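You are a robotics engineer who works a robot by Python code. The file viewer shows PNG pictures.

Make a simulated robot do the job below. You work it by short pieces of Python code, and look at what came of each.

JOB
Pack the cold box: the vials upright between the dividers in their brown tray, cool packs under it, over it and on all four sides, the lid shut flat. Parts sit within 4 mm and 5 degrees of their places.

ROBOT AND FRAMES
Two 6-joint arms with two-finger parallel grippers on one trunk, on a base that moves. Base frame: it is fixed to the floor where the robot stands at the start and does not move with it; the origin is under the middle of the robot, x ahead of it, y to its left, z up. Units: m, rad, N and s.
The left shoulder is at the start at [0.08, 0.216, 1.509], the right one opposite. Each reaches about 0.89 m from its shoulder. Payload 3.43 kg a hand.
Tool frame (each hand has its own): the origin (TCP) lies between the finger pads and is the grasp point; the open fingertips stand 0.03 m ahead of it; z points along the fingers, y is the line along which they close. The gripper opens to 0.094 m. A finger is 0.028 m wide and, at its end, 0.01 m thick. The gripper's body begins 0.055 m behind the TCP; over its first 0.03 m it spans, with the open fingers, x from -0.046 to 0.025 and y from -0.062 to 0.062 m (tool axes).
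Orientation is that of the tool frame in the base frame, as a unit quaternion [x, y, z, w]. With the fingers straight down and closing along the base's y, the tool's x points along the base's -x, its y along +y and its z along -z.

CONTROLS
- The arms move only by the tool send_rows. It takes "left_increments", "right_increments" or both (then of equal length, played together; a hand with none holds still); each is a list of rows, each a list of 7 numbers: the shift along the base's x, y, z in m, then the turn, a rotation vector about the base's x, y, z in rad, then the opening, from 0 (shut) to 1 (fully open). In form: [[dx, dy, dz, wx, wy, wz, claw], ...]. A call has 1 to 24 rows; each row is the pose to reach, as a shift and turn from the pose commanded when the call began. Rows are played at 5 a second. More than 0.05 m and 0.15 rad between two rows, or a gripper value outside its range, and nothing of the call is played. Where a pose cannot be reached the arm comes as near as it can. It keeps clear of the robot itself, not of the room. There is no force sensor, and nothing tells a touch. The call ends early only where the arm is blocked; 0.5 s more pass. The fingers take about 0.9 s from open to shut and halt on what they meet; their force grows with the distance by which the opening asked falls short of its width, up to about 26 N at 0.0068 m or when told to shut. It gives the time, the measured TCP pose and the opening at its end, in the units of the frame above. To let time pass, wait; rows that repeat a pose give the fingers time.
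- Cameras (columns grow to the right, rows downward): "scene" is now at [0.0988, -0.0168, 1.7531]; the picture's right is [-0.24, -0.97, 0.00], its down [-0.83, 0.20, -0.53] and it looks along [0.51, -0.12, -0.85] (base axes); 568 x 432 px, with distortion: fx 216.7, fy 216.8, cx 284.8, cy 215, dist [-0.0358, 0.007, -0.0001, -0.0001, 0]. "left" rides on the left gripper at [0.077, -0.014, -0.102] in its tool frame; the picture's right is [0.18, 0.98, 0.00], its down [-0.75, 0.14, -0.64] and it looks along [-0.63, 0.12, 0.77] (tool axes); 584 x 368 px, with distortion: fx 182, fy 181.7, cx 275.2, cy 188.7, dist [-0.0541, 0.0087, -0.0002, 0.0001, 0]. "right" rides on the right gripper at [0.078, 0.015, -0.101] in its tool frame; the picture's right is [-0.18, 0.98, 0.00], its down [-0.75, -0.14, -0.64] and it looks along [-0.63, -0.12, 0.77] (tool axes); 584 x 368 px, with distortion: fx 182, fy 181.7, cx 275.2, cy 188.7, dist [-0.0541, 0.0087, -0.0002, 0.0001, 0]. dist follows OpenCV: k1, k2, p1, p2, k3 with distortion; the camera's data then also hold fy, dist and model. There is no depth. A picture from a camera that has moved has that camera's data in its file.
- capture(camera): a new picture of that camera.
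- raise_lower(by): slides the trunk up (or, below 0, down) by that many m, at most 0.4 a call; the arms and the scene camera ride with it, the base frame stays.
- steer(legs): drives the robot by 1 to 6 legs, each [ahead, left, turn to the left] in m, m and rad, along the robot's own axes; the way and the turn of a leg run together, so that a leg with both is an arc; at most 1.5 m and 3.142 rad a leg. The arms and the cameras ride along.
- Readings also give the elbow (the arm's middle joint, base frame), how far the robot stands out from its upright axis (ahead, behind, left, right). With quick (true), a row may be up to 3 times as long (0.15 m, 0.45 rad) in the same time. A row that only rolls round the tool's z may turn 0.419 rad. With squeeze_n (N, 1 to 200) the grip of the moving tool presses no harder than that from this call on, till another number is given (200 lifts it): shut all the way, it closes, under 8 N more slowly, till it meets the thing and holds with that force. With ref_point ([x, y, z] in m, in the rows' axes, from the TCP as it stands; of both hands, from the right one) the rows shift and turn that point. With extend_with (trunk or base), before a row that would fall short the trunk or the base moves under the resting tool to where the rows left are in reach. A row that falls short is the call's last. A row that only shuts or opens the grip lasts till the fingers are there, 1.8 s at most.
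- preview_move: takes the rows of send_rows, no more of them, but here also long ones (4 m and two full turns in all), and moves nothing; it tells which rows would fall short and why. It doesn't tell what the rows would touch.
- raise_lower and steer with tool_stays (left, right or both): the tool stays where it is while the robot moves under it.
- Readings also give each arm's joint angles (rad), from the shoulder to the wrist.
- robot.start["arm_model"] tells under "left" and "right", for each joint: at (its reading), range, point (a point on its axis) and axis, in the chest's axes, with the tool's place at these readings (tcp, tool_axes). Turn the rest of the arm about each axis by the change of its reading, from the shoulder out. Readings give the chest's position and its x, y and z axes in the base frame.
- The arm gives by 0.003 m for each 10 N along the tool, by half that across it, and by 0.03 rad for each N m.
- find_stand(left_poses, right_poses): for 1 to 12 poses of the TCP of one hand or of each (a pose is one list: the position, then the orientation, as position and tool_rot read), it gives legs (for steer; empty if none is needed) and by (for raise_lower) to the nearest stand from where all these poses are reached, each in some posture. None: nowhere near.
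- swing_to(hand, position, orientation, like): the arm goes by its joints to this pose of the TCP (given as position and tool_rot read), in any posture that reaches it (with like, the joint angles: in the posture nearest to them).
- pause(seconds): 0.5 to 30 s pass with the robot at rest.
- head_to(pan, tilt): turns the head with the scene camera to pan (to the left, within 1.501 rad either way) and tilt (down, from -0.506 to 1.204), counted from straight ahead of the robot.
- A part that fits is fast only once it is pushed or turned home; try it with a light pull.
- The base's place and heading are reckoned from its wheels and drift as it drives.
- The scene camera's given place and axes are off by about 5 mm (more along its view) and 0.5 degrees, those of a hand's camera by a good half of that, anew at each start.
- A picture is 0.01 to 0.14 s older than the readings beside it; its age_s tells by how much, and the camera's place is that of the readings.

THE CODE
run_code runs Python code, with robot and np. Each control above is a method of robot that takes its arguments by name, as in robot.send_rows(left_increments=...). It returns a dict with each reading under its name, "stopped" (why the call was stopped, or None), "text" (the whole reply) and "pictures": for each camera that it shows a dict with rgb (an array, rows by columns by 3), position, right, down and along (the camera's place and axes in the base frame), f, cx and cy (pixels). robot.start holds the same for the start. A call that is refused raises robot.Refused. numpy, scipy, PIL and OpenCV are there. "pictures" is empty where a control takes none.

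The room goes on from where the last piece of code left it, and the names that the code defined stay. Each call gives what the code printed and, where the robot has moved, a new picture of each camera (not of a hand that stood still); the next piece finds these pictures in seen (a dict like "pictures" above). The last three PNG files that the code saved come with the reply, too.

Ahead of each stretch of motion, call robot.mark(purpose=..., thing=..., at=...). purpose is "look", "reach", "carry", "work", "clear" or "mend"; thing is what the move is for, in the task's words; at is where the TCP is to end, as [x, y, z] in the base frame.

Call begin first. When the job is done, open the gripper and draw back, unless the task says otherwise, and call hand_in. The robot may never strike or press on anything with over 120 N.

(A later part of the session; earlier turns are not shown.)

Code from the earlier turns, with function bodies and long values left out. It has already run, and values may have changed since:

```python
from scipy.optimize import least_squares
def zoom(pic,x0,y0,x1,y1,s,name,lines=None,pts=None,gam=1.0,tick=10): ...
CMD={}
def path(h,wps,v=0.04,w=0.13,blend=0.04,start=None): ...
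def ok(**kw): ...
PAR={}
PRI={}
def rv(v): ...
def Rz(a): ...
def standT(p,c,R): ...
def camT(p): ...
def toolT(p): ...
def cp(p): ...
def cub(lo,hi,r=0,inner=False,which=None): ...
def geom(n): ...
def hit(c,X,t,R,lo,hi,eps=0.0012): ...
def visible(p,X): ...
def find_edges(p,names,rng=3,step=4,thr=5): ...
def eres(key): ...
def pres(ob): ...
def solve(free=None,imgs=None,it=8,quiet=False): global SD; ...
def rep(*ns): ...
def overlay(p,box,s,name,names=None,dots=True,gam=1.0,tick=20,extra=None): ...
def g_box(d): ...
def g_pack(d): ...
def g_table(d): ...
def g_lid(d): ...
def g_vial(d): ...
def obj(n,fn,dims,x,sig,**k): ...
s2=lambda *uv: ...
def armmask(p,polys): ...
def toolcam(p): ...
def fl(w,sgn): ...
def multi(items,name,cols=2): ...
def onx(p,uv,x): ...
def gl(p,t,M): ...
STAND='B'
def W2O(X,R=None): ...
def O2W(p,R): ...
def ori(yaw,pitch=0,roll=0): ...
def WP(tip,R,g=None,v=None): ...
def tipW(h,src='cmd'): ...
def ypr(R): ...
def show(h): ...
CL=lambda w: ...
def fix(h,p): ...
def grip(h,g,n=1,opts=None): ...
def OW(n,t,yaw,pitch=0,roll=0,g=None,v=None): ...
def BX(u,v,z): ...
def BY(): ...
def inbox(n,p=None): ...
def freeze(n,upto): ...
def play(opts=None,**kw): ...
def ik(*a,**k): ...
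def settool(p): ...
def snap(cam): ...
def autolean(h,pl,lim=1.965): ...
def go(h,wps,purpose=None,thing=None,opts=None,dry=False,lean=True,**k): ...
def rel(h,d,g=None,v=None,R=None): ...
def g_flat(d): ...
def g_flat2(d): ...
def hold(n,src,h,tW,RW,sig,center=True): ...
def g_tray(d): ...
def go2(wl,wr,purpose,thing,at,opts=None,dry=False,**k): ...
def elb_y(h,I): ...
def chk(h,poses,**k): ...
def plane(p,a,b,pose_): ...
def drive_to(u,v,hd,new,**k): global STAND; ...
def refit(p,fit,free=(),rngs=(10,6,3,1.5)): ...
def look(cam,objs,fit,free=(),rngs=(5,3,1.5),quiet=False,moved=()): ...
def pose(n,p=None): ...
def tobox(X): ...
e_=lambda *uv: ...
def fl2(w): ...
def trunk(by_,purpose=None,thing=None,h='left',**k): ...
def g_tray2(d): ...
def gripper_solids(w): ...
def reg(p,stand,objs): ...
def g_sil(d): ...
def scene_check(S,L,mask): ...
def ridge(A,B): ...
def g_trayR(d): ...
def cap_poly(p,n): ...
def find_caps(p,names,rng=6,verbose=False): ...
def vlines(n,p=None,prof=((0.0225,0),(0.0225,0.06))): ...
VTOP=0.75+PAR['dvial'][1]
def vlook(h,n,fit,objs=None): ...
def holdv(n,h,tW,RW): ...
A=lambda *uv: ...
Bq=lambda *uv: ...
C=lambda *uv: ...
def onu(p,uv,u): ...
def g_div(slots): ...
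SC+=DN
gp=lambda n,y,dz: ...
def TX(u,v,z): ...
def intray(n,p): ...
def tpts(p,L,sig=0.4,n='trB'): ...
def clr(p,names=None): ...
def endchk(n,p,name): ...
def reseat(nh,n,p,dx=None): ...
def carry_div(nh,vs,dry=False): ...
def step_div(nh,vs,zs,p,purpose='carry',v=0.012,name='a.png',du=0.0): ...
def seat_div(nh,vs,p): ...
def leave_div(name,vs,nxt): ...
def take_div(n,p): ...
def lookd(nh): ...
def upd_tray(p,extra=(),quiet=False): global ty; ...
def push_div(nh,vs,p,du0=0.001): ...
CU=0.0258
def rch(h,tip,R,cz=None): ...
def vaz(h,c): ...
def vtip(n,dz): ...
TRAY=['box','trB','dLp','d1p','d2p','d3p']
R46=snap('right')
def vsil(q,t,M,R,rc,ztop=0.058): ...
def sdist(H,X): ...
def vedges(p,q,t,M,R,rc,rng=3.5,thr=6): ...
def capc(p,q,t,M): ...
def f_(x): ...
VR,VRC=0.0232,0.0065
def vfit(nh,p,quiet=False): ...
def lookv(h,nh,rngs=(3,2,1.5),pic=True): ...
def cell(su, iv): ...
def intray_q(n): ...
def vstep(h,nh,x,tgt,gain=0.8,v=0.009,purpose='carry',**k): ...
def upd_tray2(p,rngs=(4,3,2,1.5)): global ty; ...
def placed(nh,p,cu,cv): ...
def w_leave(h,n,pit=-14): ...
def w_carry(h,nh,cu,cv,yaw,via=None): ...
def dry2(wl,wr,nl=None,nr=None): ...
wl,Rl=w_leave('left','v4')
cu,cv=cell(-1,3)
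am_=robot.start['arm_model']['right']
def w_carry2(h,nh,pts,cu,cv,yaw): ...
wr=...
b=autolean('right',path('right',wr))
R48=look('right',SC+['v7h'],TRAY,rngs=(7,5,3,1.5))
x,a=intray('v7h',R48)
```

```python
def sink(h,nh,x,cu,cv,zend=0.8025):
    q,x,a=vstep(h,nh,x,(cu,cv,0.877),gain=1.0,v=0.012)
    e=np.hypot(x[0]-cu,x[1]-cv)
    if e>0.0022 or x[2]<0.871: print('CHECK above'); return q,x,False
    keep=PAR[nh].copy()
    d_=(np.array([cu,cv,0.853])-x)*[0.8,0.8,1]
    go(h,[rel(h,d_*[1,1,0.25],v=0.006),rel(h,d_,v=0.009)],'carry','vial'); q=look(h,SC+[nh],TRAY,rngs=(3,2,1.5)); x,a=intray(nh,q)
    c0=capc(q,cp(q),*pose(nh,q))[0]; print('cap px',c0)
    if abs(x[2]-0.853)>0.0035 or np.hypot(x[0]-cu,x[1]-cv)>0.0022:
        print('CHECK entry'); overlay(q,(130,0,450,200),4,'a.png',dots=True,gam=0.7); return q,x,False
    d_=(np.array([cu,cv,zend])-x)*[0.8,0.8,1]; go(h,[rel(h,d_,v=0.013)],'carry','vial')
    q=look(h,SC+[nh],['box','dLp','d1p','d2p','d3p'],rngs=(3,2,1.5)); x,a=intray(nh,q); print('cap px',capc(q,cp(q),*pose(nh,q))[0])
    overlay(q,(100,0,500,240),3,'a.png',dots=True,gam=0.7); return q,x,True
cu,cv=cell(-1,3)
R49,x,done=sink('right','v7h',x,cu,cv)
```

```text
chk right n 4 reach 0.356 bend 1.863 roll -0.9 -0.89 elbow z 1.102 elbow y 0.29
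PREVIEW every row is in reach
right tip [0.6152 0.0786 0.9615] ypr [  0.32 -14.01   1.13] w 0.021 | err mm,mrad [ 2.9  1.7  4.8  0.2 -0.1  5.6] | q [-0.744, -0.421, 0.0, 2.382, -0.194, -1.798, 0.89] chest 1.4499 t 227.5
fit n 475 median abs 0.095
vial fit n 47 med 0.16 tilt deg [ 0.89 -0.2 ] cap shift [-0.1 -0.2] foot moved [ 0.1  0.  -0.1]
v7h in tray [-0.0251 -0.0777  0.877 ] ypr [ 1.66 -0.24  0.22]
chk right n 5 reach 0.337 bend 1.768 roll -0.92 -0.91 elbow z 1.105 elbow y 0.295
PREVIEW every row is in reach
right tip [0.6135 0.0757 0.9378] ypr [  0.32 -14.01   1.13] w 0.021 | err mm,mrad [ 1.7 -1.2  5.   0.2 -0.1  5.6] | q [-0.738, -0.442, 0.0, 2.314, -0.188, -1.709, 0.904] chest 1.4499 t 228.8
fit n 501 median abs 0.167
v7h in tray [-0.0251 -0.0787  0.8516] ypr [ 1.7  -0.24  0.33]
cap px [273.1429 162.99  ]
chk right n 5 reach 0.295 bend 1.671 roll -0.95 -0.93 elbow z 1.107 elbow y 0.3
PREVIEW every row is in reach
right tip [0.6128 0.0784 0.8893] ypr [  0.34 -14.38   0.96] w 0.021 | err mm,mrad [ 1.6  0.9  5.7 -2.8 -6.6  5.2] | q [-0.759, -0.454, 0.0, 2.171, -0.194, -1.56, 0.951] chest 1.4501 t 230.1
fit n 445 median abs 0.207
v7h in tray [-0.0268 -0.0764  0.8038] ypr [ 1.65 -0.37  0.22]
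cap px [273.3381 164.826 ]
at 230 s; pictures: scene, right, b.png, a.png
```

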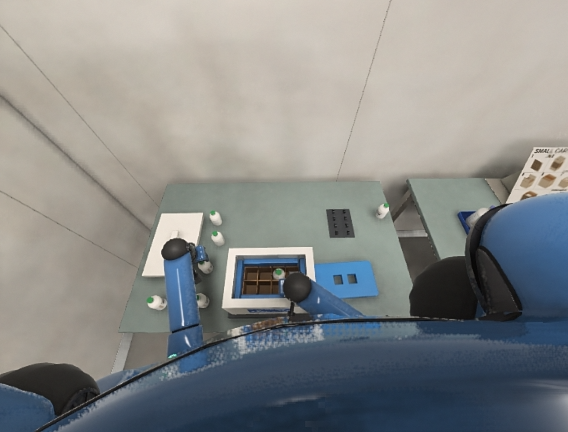

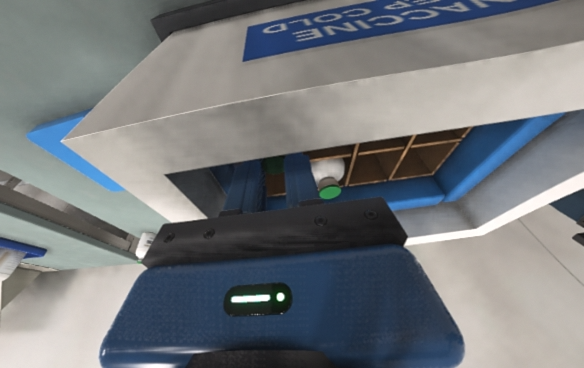

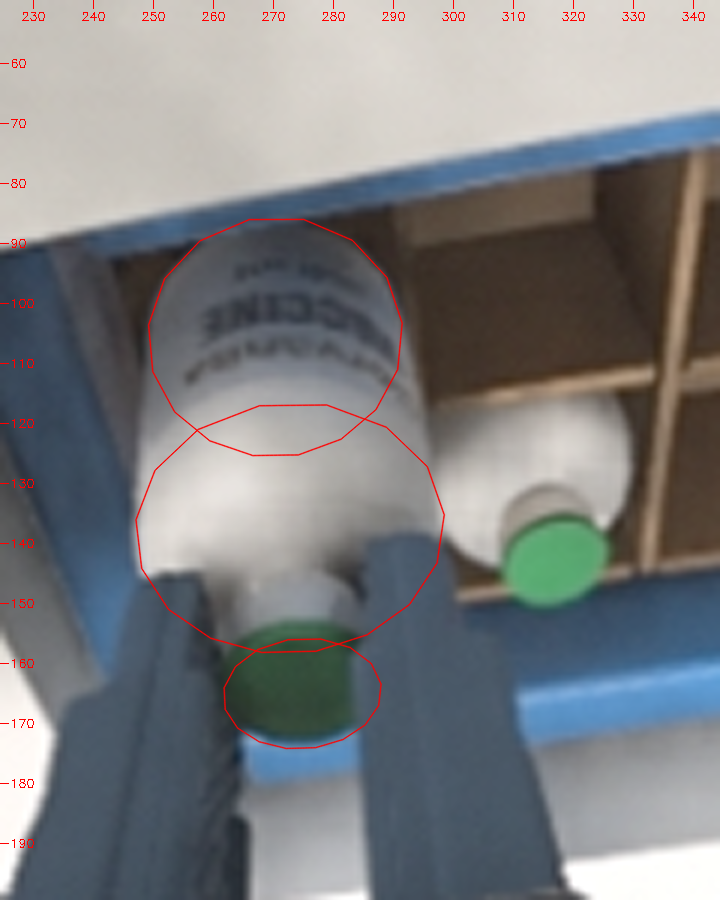

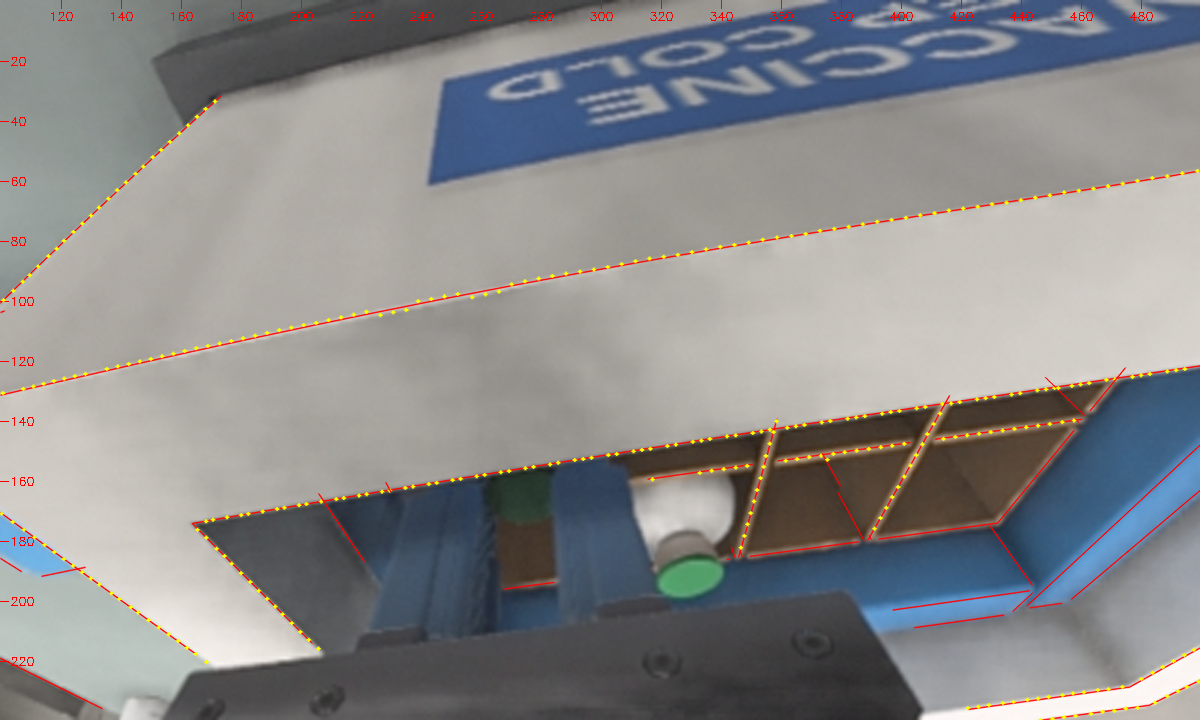

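```python
def vfix(h,n,fit,name='a.png'):
    q=vlook(h,n,fit); 
    overlay(q,(100,0,500,240),3,name,dots=True,gam=0.9)
    zoom(cp(q),215,50,335,200,5,'b.png',lines=vlines(n,q,((VR,0.004),(VR,0.06),(0.0105,0.0923)))); return q
L36=vfix('left','v4',['lid','box'])
```

```text
caps {'v3': np.float64(0.23), 'v4': np.float64(0.98)} cap in tool [0.0036 0.0029 0.0528] im [ 0.0007 -0.0044 -0.0016  0.0042  0.0076 -0.0048]
at 230 s; pictures: a.png, b.png
```

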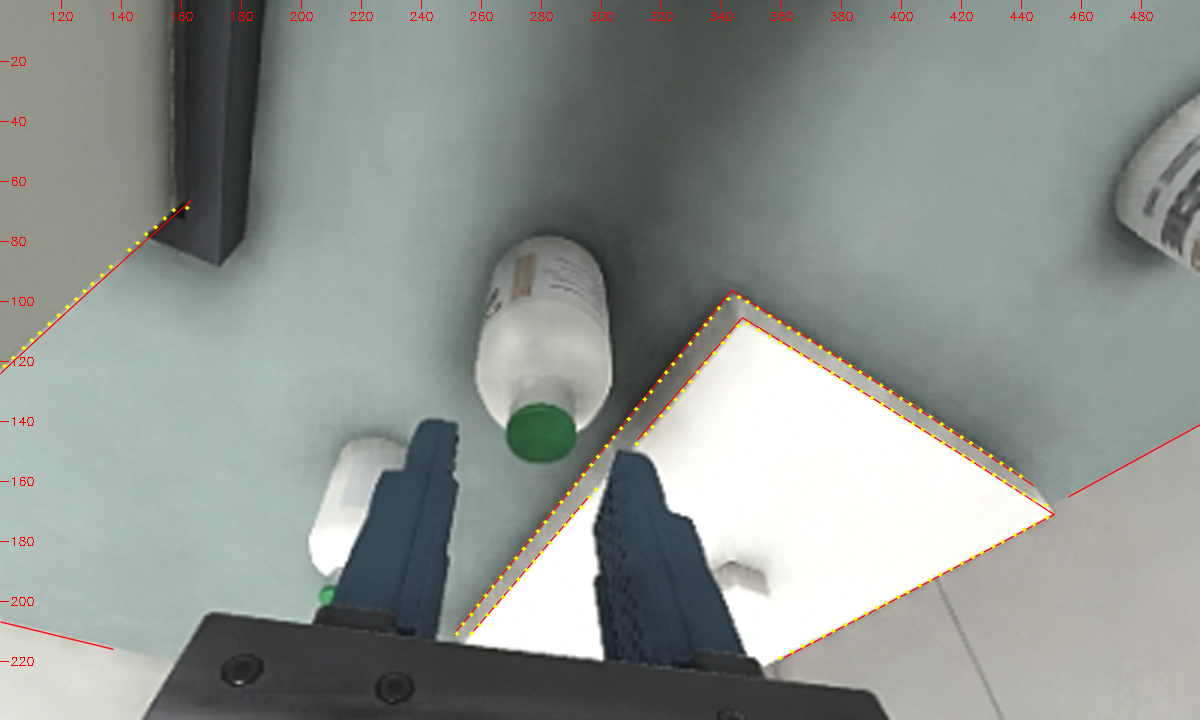

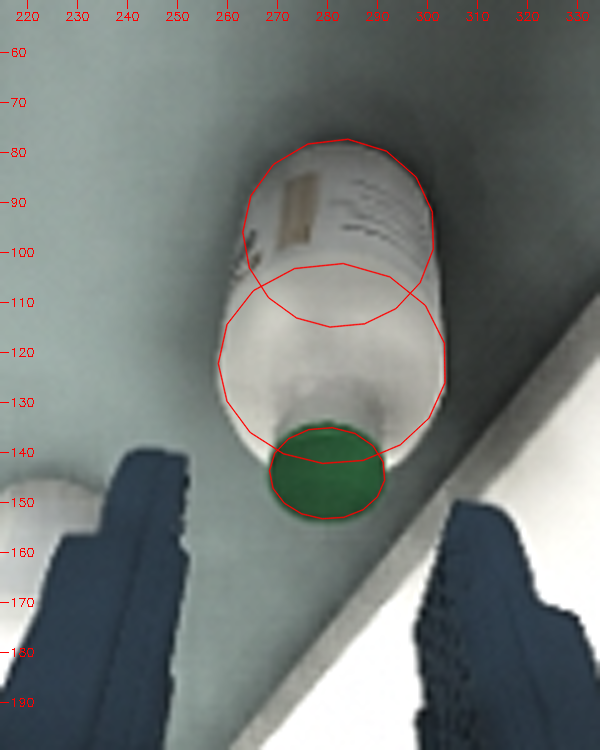

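```python
def vupd(n,q):
    old=PAR[n].copy(); freeze(n,q['id']); PRI[n]=(PAR[n].copy(),np.array([.003,.003,0,0,0,0])); solve(free=[n],imgs=[q['id']],quiet=True); print(n,'moved',np.round(1000*(PAR[n]-old)[:3],1))
def swap(hp,nh,cu,cv,hg,n,q,Rg,open_=0.029,dz=-0.009):
    """hp lets go of its placed vial while hg goes down on vial n and grips"""
    vupd(n,q); fix(hg,q); pg=path(hg,[WP(vtip(n,dz),Rg,None,0.015)]); kw={hg:pg}
    if hp: placed(nh,None,cu,cv); kw[hp]=[(CMD[hp][0],CMD[hp][1],CL(open_))]*len(pg)
    assert ok(**kw); robot.mark(purpose='reach',thing='vial',at=[float(x) for x in pg[-1][0]]); play(**kw)
    tW,RW=tipW(hg); grip(hg,0); holdv(n,hg,tW,RW)
    q=snap(hg); reg(q,STAND,SC+[n+'h']); vfit(n+'h',q)
    zoom(cp(q),215,50,335,200,6,'b.png',lines=vlines(n+'h',q,((VR,0.004),(VR,0.06),(0.0105,0.0923)))); return q
L37=swap('right','v7h',cu,cv,'left','v4',L36,Rl)
fix('right',R49)
wr,Rr=w_leave('right','v8',-18)
t0_,M0_=tipW('right')
wr=[WP(t0_+[0,0,0.025],M0_,None,0.02),WP(t0_+[0.02,0,0.075],M0_),WP((0.72,0.0,0.968),ori(-8,-15),CL(0.042)),WP((0.90,-0.27,0.94),Rr),WP(np.r_[PAR['v8'][:2]+[-0.008,0.009],VTOP+0.06],Rr),WP(vtip('v8',0.022),Rr,None,0.025)]
cu,cv=cell(-1,2)
wl=w_carry2('left','v4h',[(0.722,0.432,0.87,12),(0.705,0.35,0.957,0),(0.65,0.21,0.955,-22),(0.62,0.145,0.932,-24)],cu,cv,-20)
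dry2(wl,wr,'v4h',None)
```

```text
v4 moved [0.9 0.4 0. ]
fix left [-1.  -3.2  1. ] [ 0.42  0.47 -0.4 ]
PREVIEW every row is in reach
left tip [0.7294 0.4409 0.8363] ypr [ 14.95 -14.36   0.03] w 0.042 | err mm,mrad [  4.4   1.    3.    2.2  -6.  -10.6] | q [0.065, -0.07, 0.0, 1.688, 0.005, -1.367, -0.016] chest 1.4499 t 231.3
right tip [0.6128 0.0793 0.8865] ypr [  0.23 -13.8    0.99] w 0.0289 | err mm,mrad [ 1.6  1.8  2.8 -2.1  3.5  3.4] | q [-0.75, -0.452, 0.0, 2.164, -0.185, -1.559, 0.944] chest 1.4499 t 231.3
left tip [0.73   0.4411 0.8364] ypr [ 14.95 -14.48   0.04] w 0.0213 | err mm,mrad [  5.    1.2   3.1   2.8  -7.9 -10.6] | q [0.065, -0.068, 0.0, 1.689, 0.003, -1.368, -0.016] chest 1.4499 t 232.3
v4 [0.0202 0.     0.1108]
vial fit n 56 med 0.12 tilt deg [0.8  0.22] cap shift [-0.2  0.1] foot moved [ 0.2 -1.1 -0.1]
fix right [-2.8  2.3  3.4] [ 0.43 -0.17  0.  ]
lean deg [0.  0.  0.  0.  0.  1.  3.  3.9 3.7 3.7 3.  1.8 0.7 0.  0.  0. ]
[0.725 0.439 0.763] [ 16. -14.   0.] | [0.608 0.08  0.899] [  0. -14.   1.] |  0.38
[0.724 0.437 0.794] [ 15. -14.   0.] | [0.614 0.08  0.925] [  0. -14.   1.] |  0.38
[0.723 0.434 0.833] [ 13. -14.   1.] | [0.63  0.076 0.955] [  0. -14.   1.] |  0.37
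[0.721 0.427 0.87 ] [ 12. -14.   1.] | [0.657 0.055 0.964] [ -2. -14.   1.] |  0.38
[0.716 0.403 0.901] [  8. -14.   1.] | [0.688 0.028 0.966] [ -5. -15.   0.] |  0.37
[0.712 0.376 0.93 ] [  4. -15.   1.] | [0.716 0.001 0.967] [ -8. -15.   0.] |  0.38
[0.709 0.347 0.953] [ -0. -17.   1.] | [ 0.74  -0.03   0.965] [-10. -15.  -0.] |  0.38
[0.697 0.31  0.957] [ -6. -18.   1.] | [ 0.762 -0.063  0.961] [-13. -16.  -0.] |  0.39
[0.682 0.271 0.957] [-12. -18.   1.] | [ 0.784 -0.096  0.958] [-16. -16.  -0.] |  0.39
[0.667 0.233 0.956] [-18. -18.   1.] | [ 0.806 -0.129  0.955] [-18. -16.  -0.] |  0.4
[0.652 0.201 0.953] [-22. -17.   1.] | [ 0.828 -0.162  0.951] [-21. -17.  -0.] |  0.42
[0.64  0.18  0.945] [-23. -16.   1.] | [ 0.85  -0.195  0.948] [-24. -17.  -0.] |  0.44
[0.628 0.159 0.937] [-24. -15.   1.] | [ 0.872 -0.228  0.944] [-26. -18.  -0.] |  0.46
[0.619 0.143 0.926] [-23. -14.   1.] | [ 0.894 -0.261  0.94 ] [-29. -18.  -0.] |  0.49
[0.613 0.134 0.91 ] [-21. -14.   1.] | [ 0.916 -0.293  0.932] [-30. -18.   0.] |  0.52
[0.611 0.13  0.903] [-20. -14.   1.] | [ 0.937 -0.325  0.921] [-30. -18.   0.] |  0.56
[0.611 0.13  0.903] [-20. -14.   1.] | [ 0.958 -0.356  0.911] [-30. -18.   0.] |  0.6
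[0.611 0.13  0.903] [-20. -14.   1.] | [ 0.974 -0.38   0.896] [-30. -18.   0.] |  0.63
[0.611 0.13  0.903] [-20. -14.   1.] | [ 0.98  -0.388  0.874] [-30. -18.   0.] |  0.64
[0.611 0.13  0.903] [-20. -14.   1.] | [ 0.982 -0.39   0.864] [-30. -18.   0.] |  0.65
lean deg [0.  0.  0.  0.  0.  1.  3.  3.9 3.7 3.7 3.  1.8 0.7 0.  0.  0. ]
chk left n 16 reach 0.184 bend 1.965 roll -0.04 0.36 elbow z 1.086 elbow y 0.213
chk right n 20 reach 0.03 bend 1.786 roll -0.96 -0.0 elbow z 1.086 elbow y 0.21
PREVIEW every row is in reach
at 232 s; pictures: scene, right, left, b.png
```

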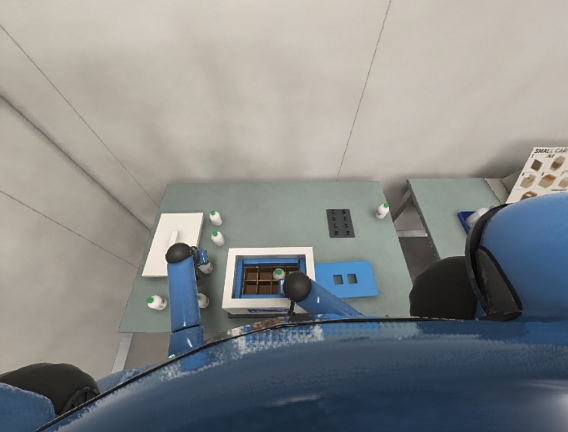

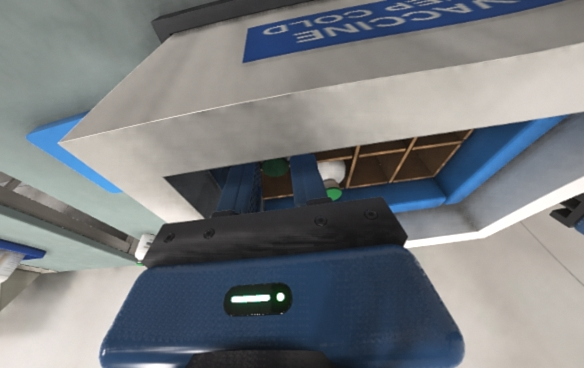

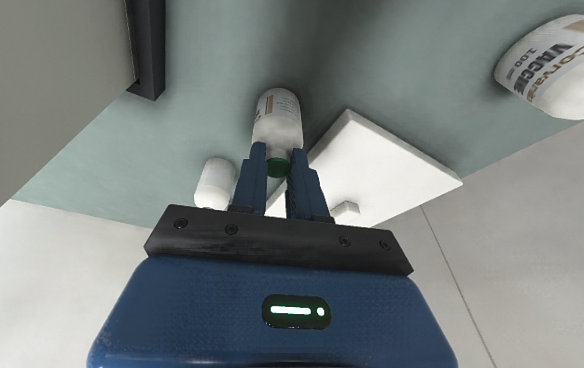

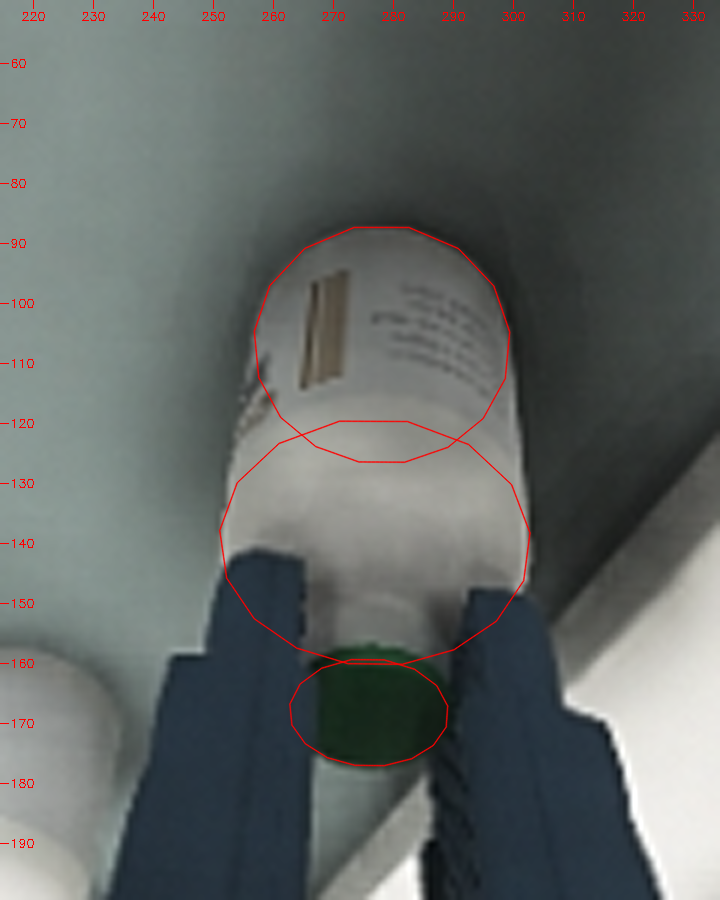

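```python
def over_cell(h,nh,su,iv):
    q=look(h,SC+[nh],TRAY,rngs=(7,5,3,1.5)); upd_tray2(q,(3,2,1.5)); vfit(nh,q); x,a=intray(nh,q); c=cell(su,iv); print('cell',np.round(c,4))
    overlay(q,(130,0,450,200),4,'a.png',dots=True,gam=0.7); zoom(cp(q),215,50,335,200,6,'b.png',lines=vlines(nh,q,((VR,0.004),(VR,0.06),(0.0105,0.0923))),gam=0.7); return q,x,c[0],c[1]
go2(wl,wr,'carry','vial','left')
L38,x,cu,cv=over_cell('left','v4h',-1,2)
```

```text
lean deg [0.  0.  0.  0.  0.  1.  3.  3.9 3.7 3.7 3.  1.8 0.7 0.  0.  0. ]
chk left n 16 reach 0.184 bend 1.965 roll -0.04 0.36 elbow z 1.086 elbow y 0.213
chk right n 20 reach 0.03 bend 1.786 roll -0.96 -0.0 elbow z 1.086 elbow y 0.21
PREVIEW every row is in reach
left tip [0.6147 0.1293 0.9866] ypr [-20.67 -14.67   0.88] w 0.0213 | err mm,mrad [  3.7  -0.8   0.3  -1.5  -7.9 -11.3] | q [-0.955, -0.141, 0.0, 2.246, -0.113, -1.871, 0.339] chest 1.4499 t 236.9
right tip [ 0.9865 -0.3929  0.8663] ypr [-29.59 -17.78   0.17] w 0.042 | err mm,mrad [ 4.3 -2.7  2.   4.2  1.9  0.7] | q [0.73, 0.628, 0.0, 0.778, 0.003, -1.098, -0.002] chest 1.4499 t 236.9
fit n 530 median abs 0.152
fit n 530 median abs 0.086
tray moved [-0.1 -0.3  0.  -0.4  0.   0. ]  dLp 0.6 d1p 52.0 d2p -0.2 d3p -52.1
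trB in box [-0.0007 -0.0004  0.7998] ypr [-0.9  0.   0. ]
vial fit n 57 med 0.13 tilt deg [ 0.64 -0.24] cap shift [-0.3 -0. ] foot moved [-0.9  0.1  0.2]
v4h in tray [-0.0233 -0.0234  0.9019] ypr [-19.38  -0.99   0.28]
cell [-0.0255 -0.0261]
at 237 s; pictures: scene, right, left, a.png, b.png
```

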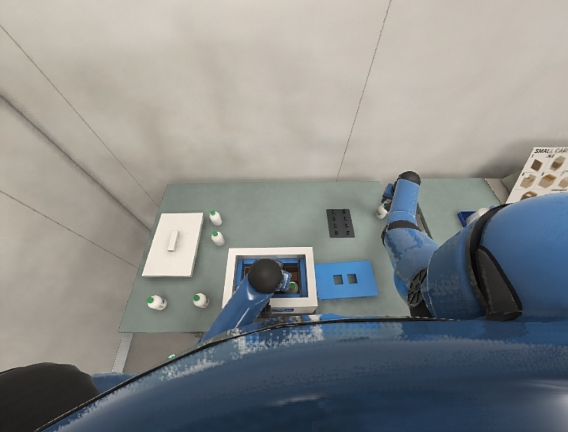

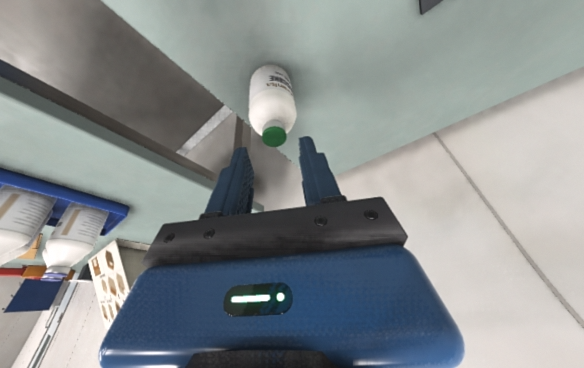

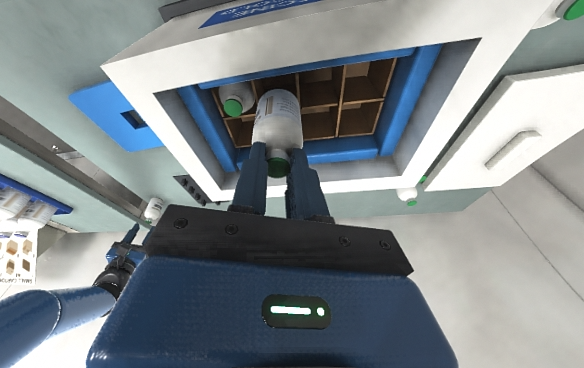

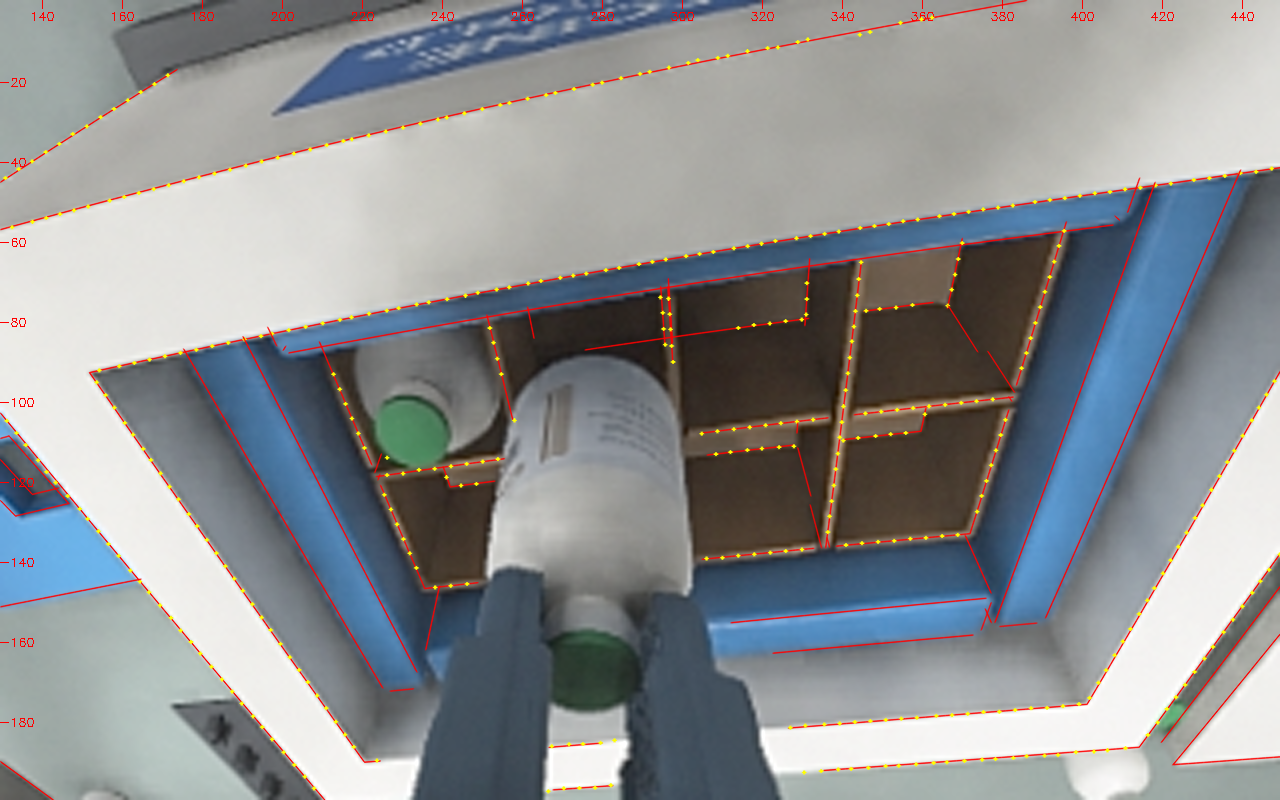

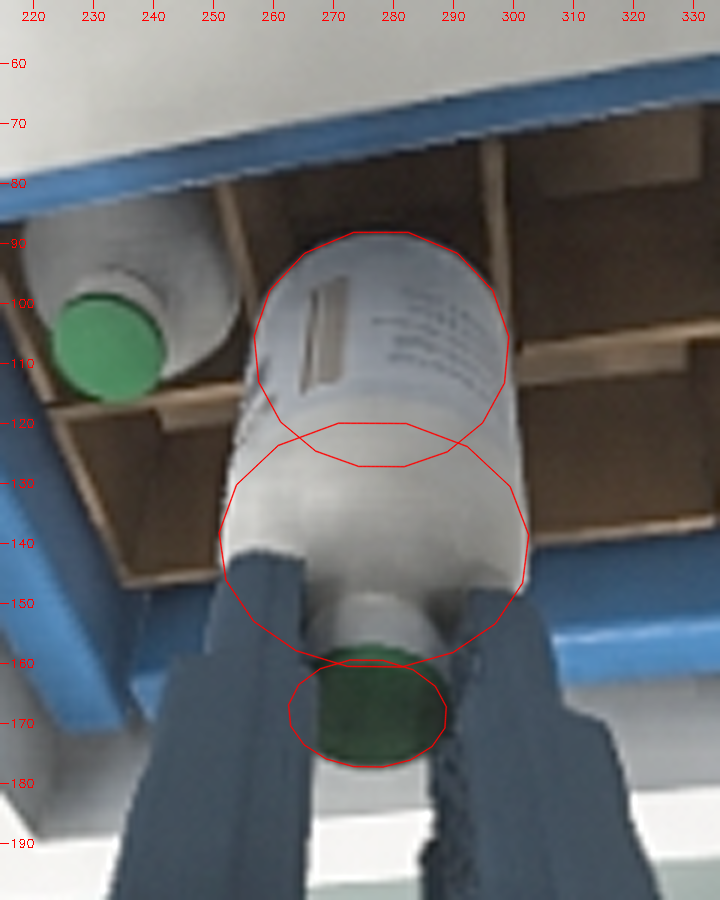

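```python
def sink(h,nh,p,cu,cv,yaw,zend=0.8028):
    fix(h,p); go(h,[OW(nh,TX(cu,cv,0.877),yaw,v=0.012)],'carry','vial'); q,x,a=lookv(h,nh)
    return sink2(h,nh,q,x,cu,cv,zend)
def sink2(h,nh,q,x,cu,cv,zend=0.8028,tol=0.0024):
    e=np.hypot(x[0]-cu,x[1]-cv)
    if e>tol or x[2]<0.871: print('CHECK above'); return q,x,False
    d_=(np.array([cu,cv,0.853])-x)*[0.8,0.8,1]
    go(h,[rel(h,d_*[1,1,0.2],v=0.005),rel(h,d_,v=0.009)],'carry','vial'); q=look(h,SC+[nh],TRAY,rngs=(3,2,1.5)); x,a=intray(nh,q)
    c0=capc(q,cp(q),*pose(nh,q))[0]; print('cap px',c0)
    if abs(x[2]-0.853)>0.0035 or np.hypot(x[0]-cu,x[1]-cv)>0.0024:
        print('CHECK entry'); overlay(q,(130,0,450,200),4,'a.png',dots=True,gam=0.7); return q,x,False
    return sink3(h,nh,x,cu,cv,zend)
def sink3(h,nh,x,cu,cv,zend=0.8028):
    d_=(np.array([cu,cv,zend])-x)*[0.6,0.6,1]; go(h,[rel(h,d_,v=0.013)],'carry','vial')
    q=look(h,SC+[nh],['box','dLp','d1p','d2p','d3p'],rngs=(3,2,1.5)); x,a=intray(nh,q); print('cap px',capc(q,cp(q),*pose(nh,q))[0])
    overlay(q,(100,0,500,240),3,'a.png',dots=True,gam=0.7); return q,x,True
L39,x,done=sink('left','v4h',L38,cu,cv,-20)
```

```text
fix left [ 0.8  2.7 -1.2] [-0.64 -0.53  0.14]
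chk left n 4 reach 0.302 bend 1.844 roll 0.34 0.36 elbow z 1.086 elbow y 0.232
PREVIEW every row is in reach
left tip [0.6169 0.1279 0.9628] ypr [-19.96 -13.55   0.53] w 0.0213 | err mm,mrad [ 6.  -2.1  2.6 -0.7  4.1  0.3] | q [-0.949, -0.152, 0.0, 2.175, -0.101, -1.806, 0.356] chest 1.4499 t 238.0
fit n 564 median abs 0.105
vial fit n 55 med 0.16 tilt deg [ 0.95 -0.74] cap shift [0.3 0.4] foot moved [-0.1 -0.1  0.2]
v4h in tray [-0.0238 -0.0253  0.8766] ypr [-18.91  -0.38  -0.32]
chk left n 5 reach 0.285 bend 1.786 roll 0.37 0.38 elbow z 1.086 elbow y 0.236
PREVIEW every row is in reach
left tip [0.6123 0.1283 0.9394] ypr [-20.07 -13.65   0.58] w 0.0213 | err mm,mrad [ 2.8 -1.   2.9 -0.4  2.1 -1.6] | q [-0.962, -0.18, 0.0, 2.126, -0.103, -1.73, 0.374] chest 1.4499 t 239.3
fit n 542 median abs 0.118
v4h in tray [-0.0274 -0.026   0.8538] ypr [-18.91  -0.49  -0.31]
cap px [277.3288 167.2526]
chk left n 5 reach 0.247 bend 1.69 roll 0.38 0.39 elbow z 1.087 elbow y 0.243
PREVIEW every row is in reach
left tip [0.6158 0.1281 0.888 ] ypr [-20.08 -13.4    0.61] w 0.0213 | err mm,mrad [ 5.2 -1.   2.4  1.6  6.  -1.5] | q [-0.955, -0.199, 0.0, 1.979, -0.099, -1.567, 0.384] chest 1.4499 t 240.6
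fit n 475 median abs 0.153
v4h in tray [-0.025  -0.0266  0.8023] ypr [-18.84  -0.31  -0.29]
cap px [277.3938 168.8308]
at 241 s; pictures: scene, left, b.png, a.png
```

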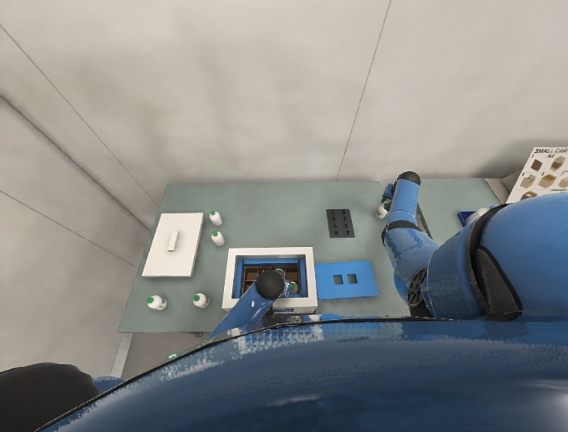

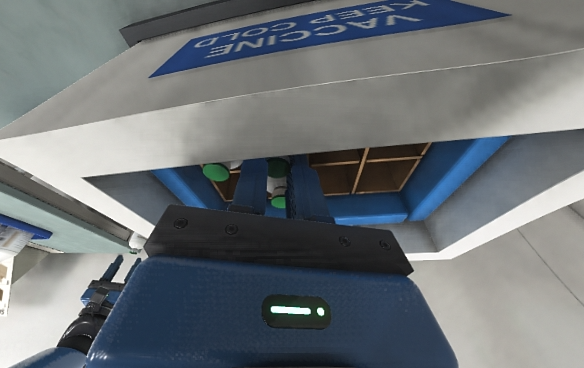

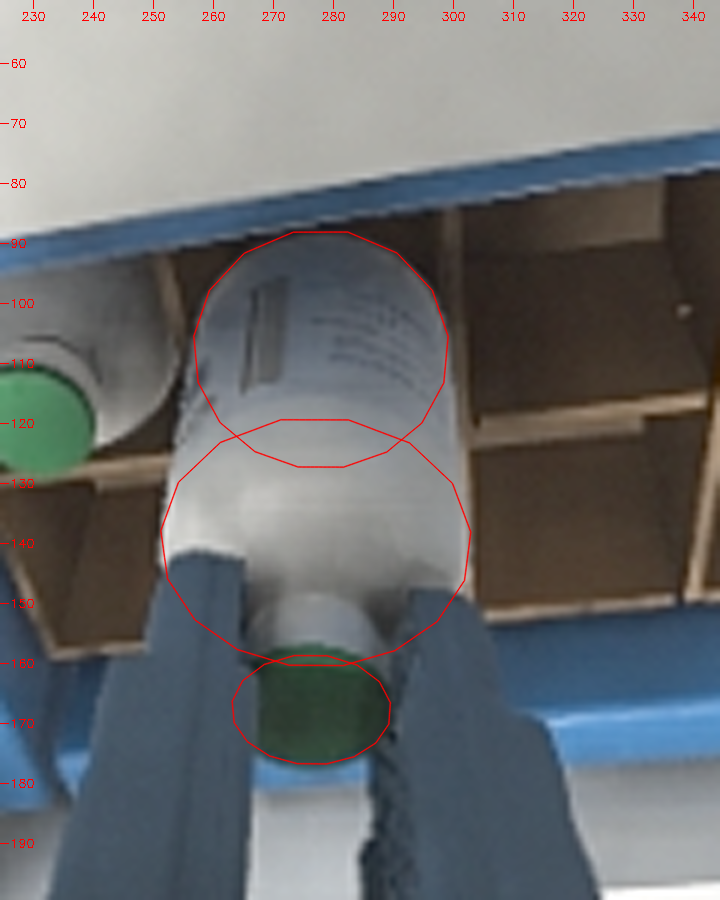

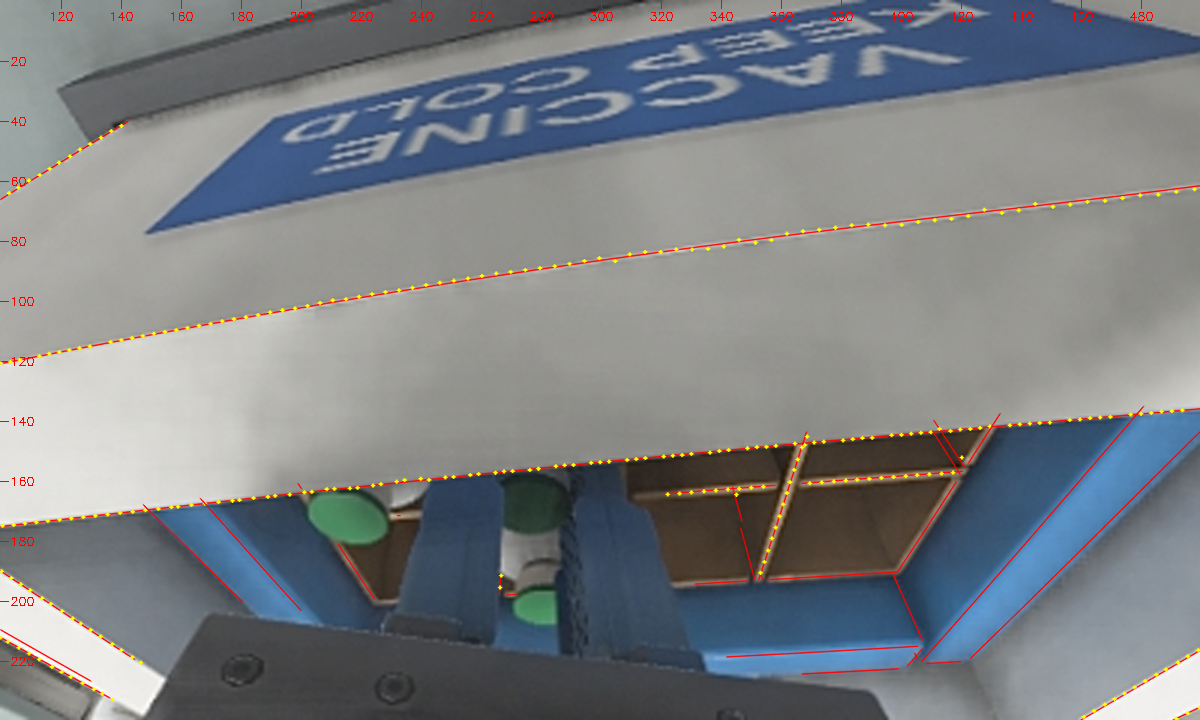

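```python
def vrange(h,n,im0):
    q=snap(h); reg(q,STAND,SC); k='im%d'%q['id']; PAR[k][:]=im0
    o=find_caps(q,[n],rng=12); solve(free=[k],imgs=[q['id']],quiet=True); o=find_caps(q,[n],rng=12); solve(free=[k],imgs=[q['id']],quiet=True)
    t,M=toolT(q); print(o,PAR[k],'cap in tool',(PAR[n][:3]+[0,0,PAR['dvial'][1]]-t)@M,ypr(M))
    c=cp(q); t,M=pose(n); E=vedges(q,c,t,M,VR,VRC,thr=3)
    r_=least_squares(lambda x:sdist(vsil(c,t+x,M,VR,VRC)[2],E[:,:2]),[0,0,0],x_scale=0.001,loss='soft_l1',f_scale=0.3); print('outline says shift mm',np.round(1000*r_.x,1),len(E))
    zoom(c,215,50,335,200,5,'b.png',lines=vlines(n,q,((VR,0.004),(VR,0.06),(0.0105,0.0923)))); return q
R50=vrange('right','v8',[-0.001,-0.003,-0.002,0,0,0])
c=cp(R46); t,M=PAR['v7'][:3],np.eye(3); E=vedges(R46,c,t,M,VR,VRC,thr=3)
print('same for v7',1000*least_squares(lambda x:sdist(vsil(c,t+x,M,VR,VRC)[2],E[:,:2]),[0,0,0],x_scale=0.001,loss='soft_l1',f_scale=0.3).x)
```

```text
{'v8': (np.float64(0.9577399432694524), 400.5985433005262)} [-0.0012 -0.0033 -0.0003  0.0022 -0.0006 -0.0001] cap in tool [0.0088 0.0009 0.0484] [-29.54 -17.57   0.14]
outline says shift mm [ 0.5 -0.7 -2.1] 51
same for v7 [ 0.1871 -0.5637  0.1222]
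at 241 s; pictures: b.png
```

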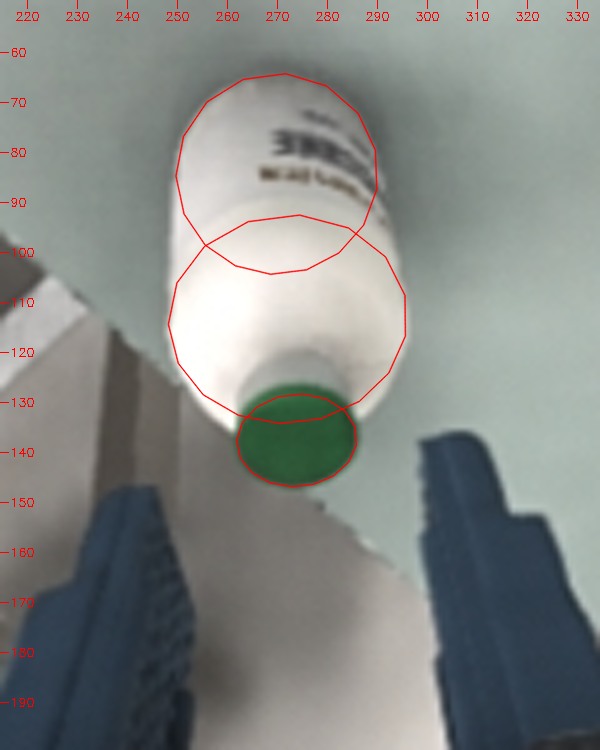

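```python
def swap(hp,nh,cu,cv,hg,n,q,Rg,open_=0.029,dz=-0.009,upd_=True):
    if upd_: vupd(n,q)
    fix(hg,q); pg=path(hg,[WP(PAR[n][:3]+[0,0,0.0923+dz],Rg,None,0.015)]); kw={hg:pg}
    if hp: placed(nh,None,cu,cv); kw[hp]=[(CMD[hp][0],CMD[hp][1],CL(open_))]*len(pg)
    assert ok(**kw); robot.mark(purpose='reach',thing='vial',at=[float(x) for x in pg[-1][0]]); play(**kw)
    tW,RW=tipW(hg); grip(hg,0); holdv(n,hg,tW,RW)
    q=snap(hg); reg(q,STAND,SC+[n+'h']); vfit(n+'h',q)
    zoom(cp(q),215,50,335,200,6,'b.png',lines=vlines(n+'h',q,((VR,0.004),(VR,0.06),(0.0105,0.0923)))); return q
PAR['v8'][:3]+=[0.0012,-0.0009,-0.0025]
R51=swap('left','v4h',cu,cv,'right','v8',R50,Rr,open_=0.030,dz=-0.0085,upd_=False)
fix('left',L39)
wl,Rl=w_leave('left','v3')
t0_,M0_=tipW('left')
wl=[WP(t0_+[0,0,0.025],M0_,None,0.02),WP(t0_+[0.01,0.012,0.075],M0_),WP((0.74,0.29,0.968),ori(-3,-14),CL(0.042)),WP((0.81,0.365,0.94),Rl),WP(np.r_[PAR['v3'][:2]-[0.008,0.008],VTOP+0.06],Rl),WP(vtip('v3',0.022),Rl,None,0.025)]
cu,cv=cell(1,3)
wr=w_carry2('right','v8h',[(0.965,-0.355,0.82,-26),(0.87,-0.17,0.915,-10),(0.775,-0.02,0.957,8),(0.70,0.055,0.955,14),(0.669,0.075,0.932,7)],cu,cv,0)
dry2(wl,wr,None,'v8h')
```

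```text
fix right [ 2.  -2.2 -1.8] [0.04 0.43 0.14]
PREVIEW every row is in reach
right tip [ 0.9855 -0.3916  0.8348] ypr [-30.08 -18.28  -0.04] w 0.042 | err mm,mrad [ 2.1 -0.4  3.5 -3.  -3.9 -8.9] | q [0.726, 0.674, 0.0, 0.593, -0.007, -0.946, 0.014] chest 1.4499 t 241.8
left tip [0.6161 0.128  0.8878] ypr [-20.08 -13.4    0.61] w 0.0301 | err mm,mrad [ 5.5 -1.2  2.2  1.6  6.  -1.5] | q [-0.955, -0.197, 0.0, 1.979, -0.099, -1.566, 0.384] chest 1.4499 t 241.8
right tip [ 0.9854 -0.3912  0.8359] ypr [-30.08 -18.28  -0.04] w 0.0211 | err mm,mrad [ 2.  -0.1  4.6 -3.  -3.9 -8.9] | q [0.726, 0.675, 0.0, 0.593, -0.005, -0.949, 0.014] chest 1.4499 t 242.8
v8 [0.0259 0.     0.1097]
vial fit n 58 med 0.17 tilt deg [ 0.28 -0.34] cap shift [-0.1 -0.4] foot moved [-0.6 -0.9  0.2]
fix left [0.9 0.4 0.1] [0.04 0.19 0.02]
lean deg [0.  0.  0.  0.  0.  0.  0.  0.  0.  0.  0.  0.  0.  0.5 0.2 0.  0.  0.  0.  0. ]
[0.612 0.13  0.898] [-20. -14.   1.] | [ 0.983 -0.392  0.76 ] [-30. -18.   0.] |  0.64
[0.614 0.133 0.925] [-20. -14.   1.] | [ 0.977 -0.379  0.786] [-28. -18.   0.] |  0.63
[0.625 0.146 0.955] [-20. -14.   1.] | [ 0.965 -0.356  0.815] [-26. -18.   0.] |  0.61
[0.648 0.174 0.962] [-16. -14.   1.] | [ 0.95  -0.326  0.835] [-23. -18.   0.] |  0.58
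[0.673 0.206 0.964] [-13. -14.   0.] | [ 0.934 -0.294  0.851] [-21. -18.   0.] |  0.56
[0.698 0.237 0.965] [ -9. -14.   0.] | [ 0.917 -0.262  0.868] [-18. -18.   0.] |  0.54
[0.723 0.269 0.967] [ -5. -14.   0.] | [ 0.901 -0.229  0.884] [-15. -18.   0.] |  0.53
[0.749 0.299 0.964] [ -2. -14.   0.] | [ 0.884 -0.197  0.901] [-12. -18.   0.] |  0.51
[0.775 0.328 0.954] [  2. -14.   0.] | [ 0.866 -0.165  0.916] [ -9. -18.   0.] |  0.5
[0.801 0.356 0.943] [  6. -14.   0.] | [ 0.846 -0.132  0.926] [ -5. -18.   0.] |  0.49
[0.826 0.379 0.923] [  8. -14.  -0.] | [ 0.825 -0.099  0.935] [ -2. -18.   0.] |  0.49
[0.845 0.395 0.898] [  8. -14.  -0.] | [ 0.805 -0.067  0.944] [  2. -18.   0.] |  0.48
[0.851 0.401 0.874] [  8. -14.  -0.] | [ 0.784 -0.034  0.953] [  6. -18.   0.] |  0.47
[0.853 0.403 0.864] [  8. -14.  -0.] | [ 0.759 -0.003  0.957] [  9. -18.   0.] |  0.45
[0.853 0.403 0.864] [  8. -14.  -0.] | [0.731 0.025 0.956] [ 12. -18.   0.] |  0.44
[0.853 0.403 0.864] [  8. -14.  -0.] | [0.704 0.05  0.953] [ 14. -18.   0.] |  0.42
[0.853 0.403 0.864] [  8. -14.  -0.] | [0.684 0.065 0.943] [ 10. -18.   0.] |  0.41
[0.853 0.403 0.864] [  8. -14.  -0.] | [0.67  0.074 0.929] [  6. -18.   0.] |  0.41
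[0.853 0.403 0.864] [  8. -14.  -0.] | [0.664 0.077 0.911] [  2. -18.   0.] |  0.4
[0.853 0.403 0.864] [  8. -14.  -0.] | [0.662 0.077 0.903] [  0. -18.   0.] |  0.4
lean deg [0.  0.  0.  0.  0.  0.  0.  0.  0.  0.  0.  0.  0.  0.5 0.2 0.  0.  0.  0.  0. ]
chk left n 14 reach 0.11 bend 1.792 roll 0.0 0.38 elbow z 1.086 elbow y 0.2
chk right n 20 reach 0.017 bend 1.963 roll -0.75 0.05 elbow z 1.086 elbow y 0.216
PREVIEW every row is in reach
at 243 s; pictures: scene, right, left, b.png
```

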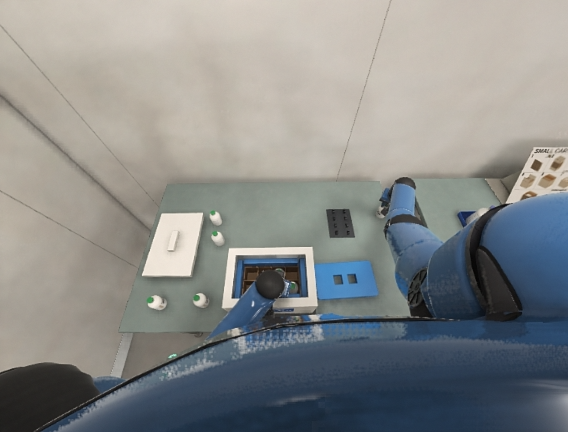

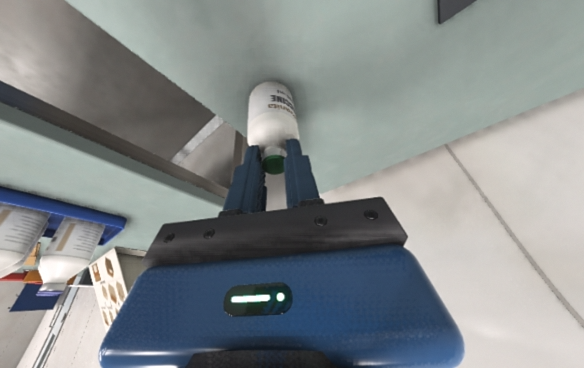

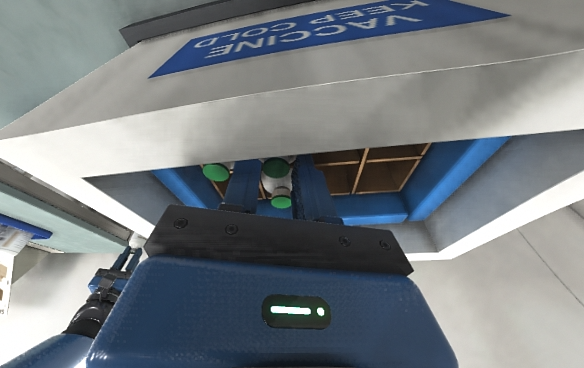

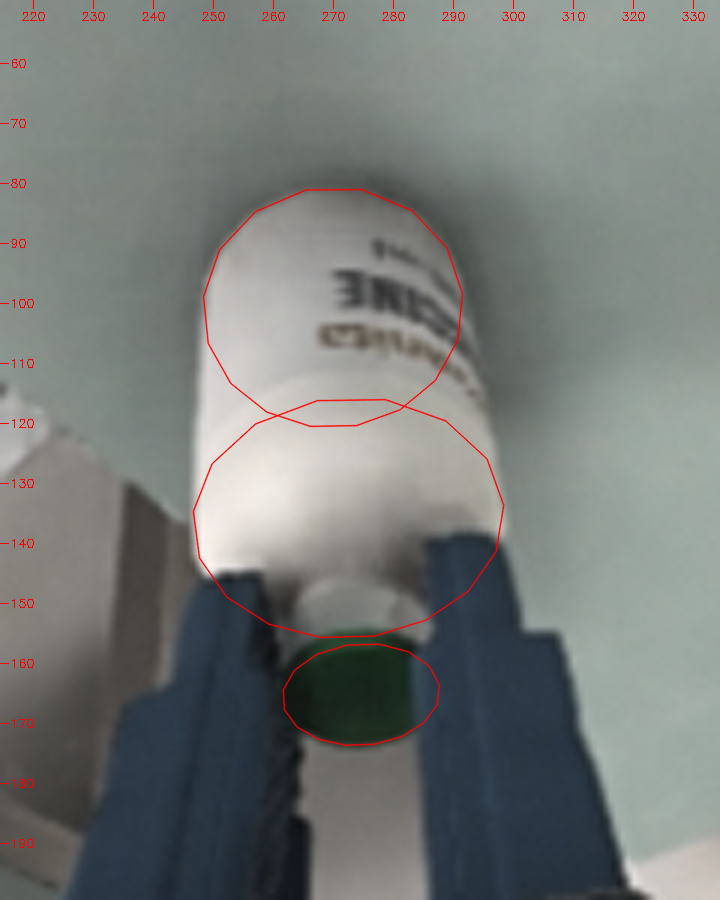

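```python
go2(wl,wr,'carry','vial','right')
R52,x,cu,cv=over_cell('right','v8h',1,3)
```

```text
lean deg [0.  0.  0.  0.  0.  0.  0.  0.  0.  0.  0.  0.  0.  0.5 0.2 0.  0.  0.  0.  0. ]
chk left n 14 reach 0.11 bend 1.792 roll 0.0 0.38 elbow z 1.086 elbow y 0.2
chk right n 20 reach 0.017 bend 1.963 roll -0.75 0.05 elbow z 1.086 elbow y 0.216
PREVIEW every row is in reach
left tip [0.8534 0.4034 0.8676] ypr [  7.67 -14.08  -0.  ] w 0.0422 | err mm,mrad [ 0.2  0.2  3.3  0.2 -1.4  0.1] | q [-0.08, 0.26, 0.0, 1.386, -0.002, -1.403, 0.0] chest 1.4499 t 247.4
right tip [0.6648 0.0775 0.9893] ypr [ -0.46 -17.82   0.09] w 0.0211 | err mm,mrad [ 3.1 -0.2  2.6 -3.2 -2.8 -9.1] | q [-0.625, -0.314, 0.0, 2.386, -0.239, -1.852, 0.754] chest 1.4499 t 247.4
fit n 388 median abs 0.148
fit n 384 median abs 0.109
tray moved [ 0.2  0.4 -0.   1.1  0.   0. ]  dLp 0.5 d1p 52.0 d2p -0.1 d3p -52.3
trB in box [-0.0005  0.0001  0.7998] ypr [-0.84  0.    0.  ]
vial fit n 58 med 0.15 tilt deg [-0.04 -1.36] cap shift [-0.2 -0.6] foot moved [-1.6  0.3  0.5]
v8h in tray [ 0.0266 -0.0765  0.9032] ypr [ 0.94 -0.99  0.31]
cell [ 0.0261 -0.0777]
at 247 s; pictures: scene, right, left, a.png, b.png
```

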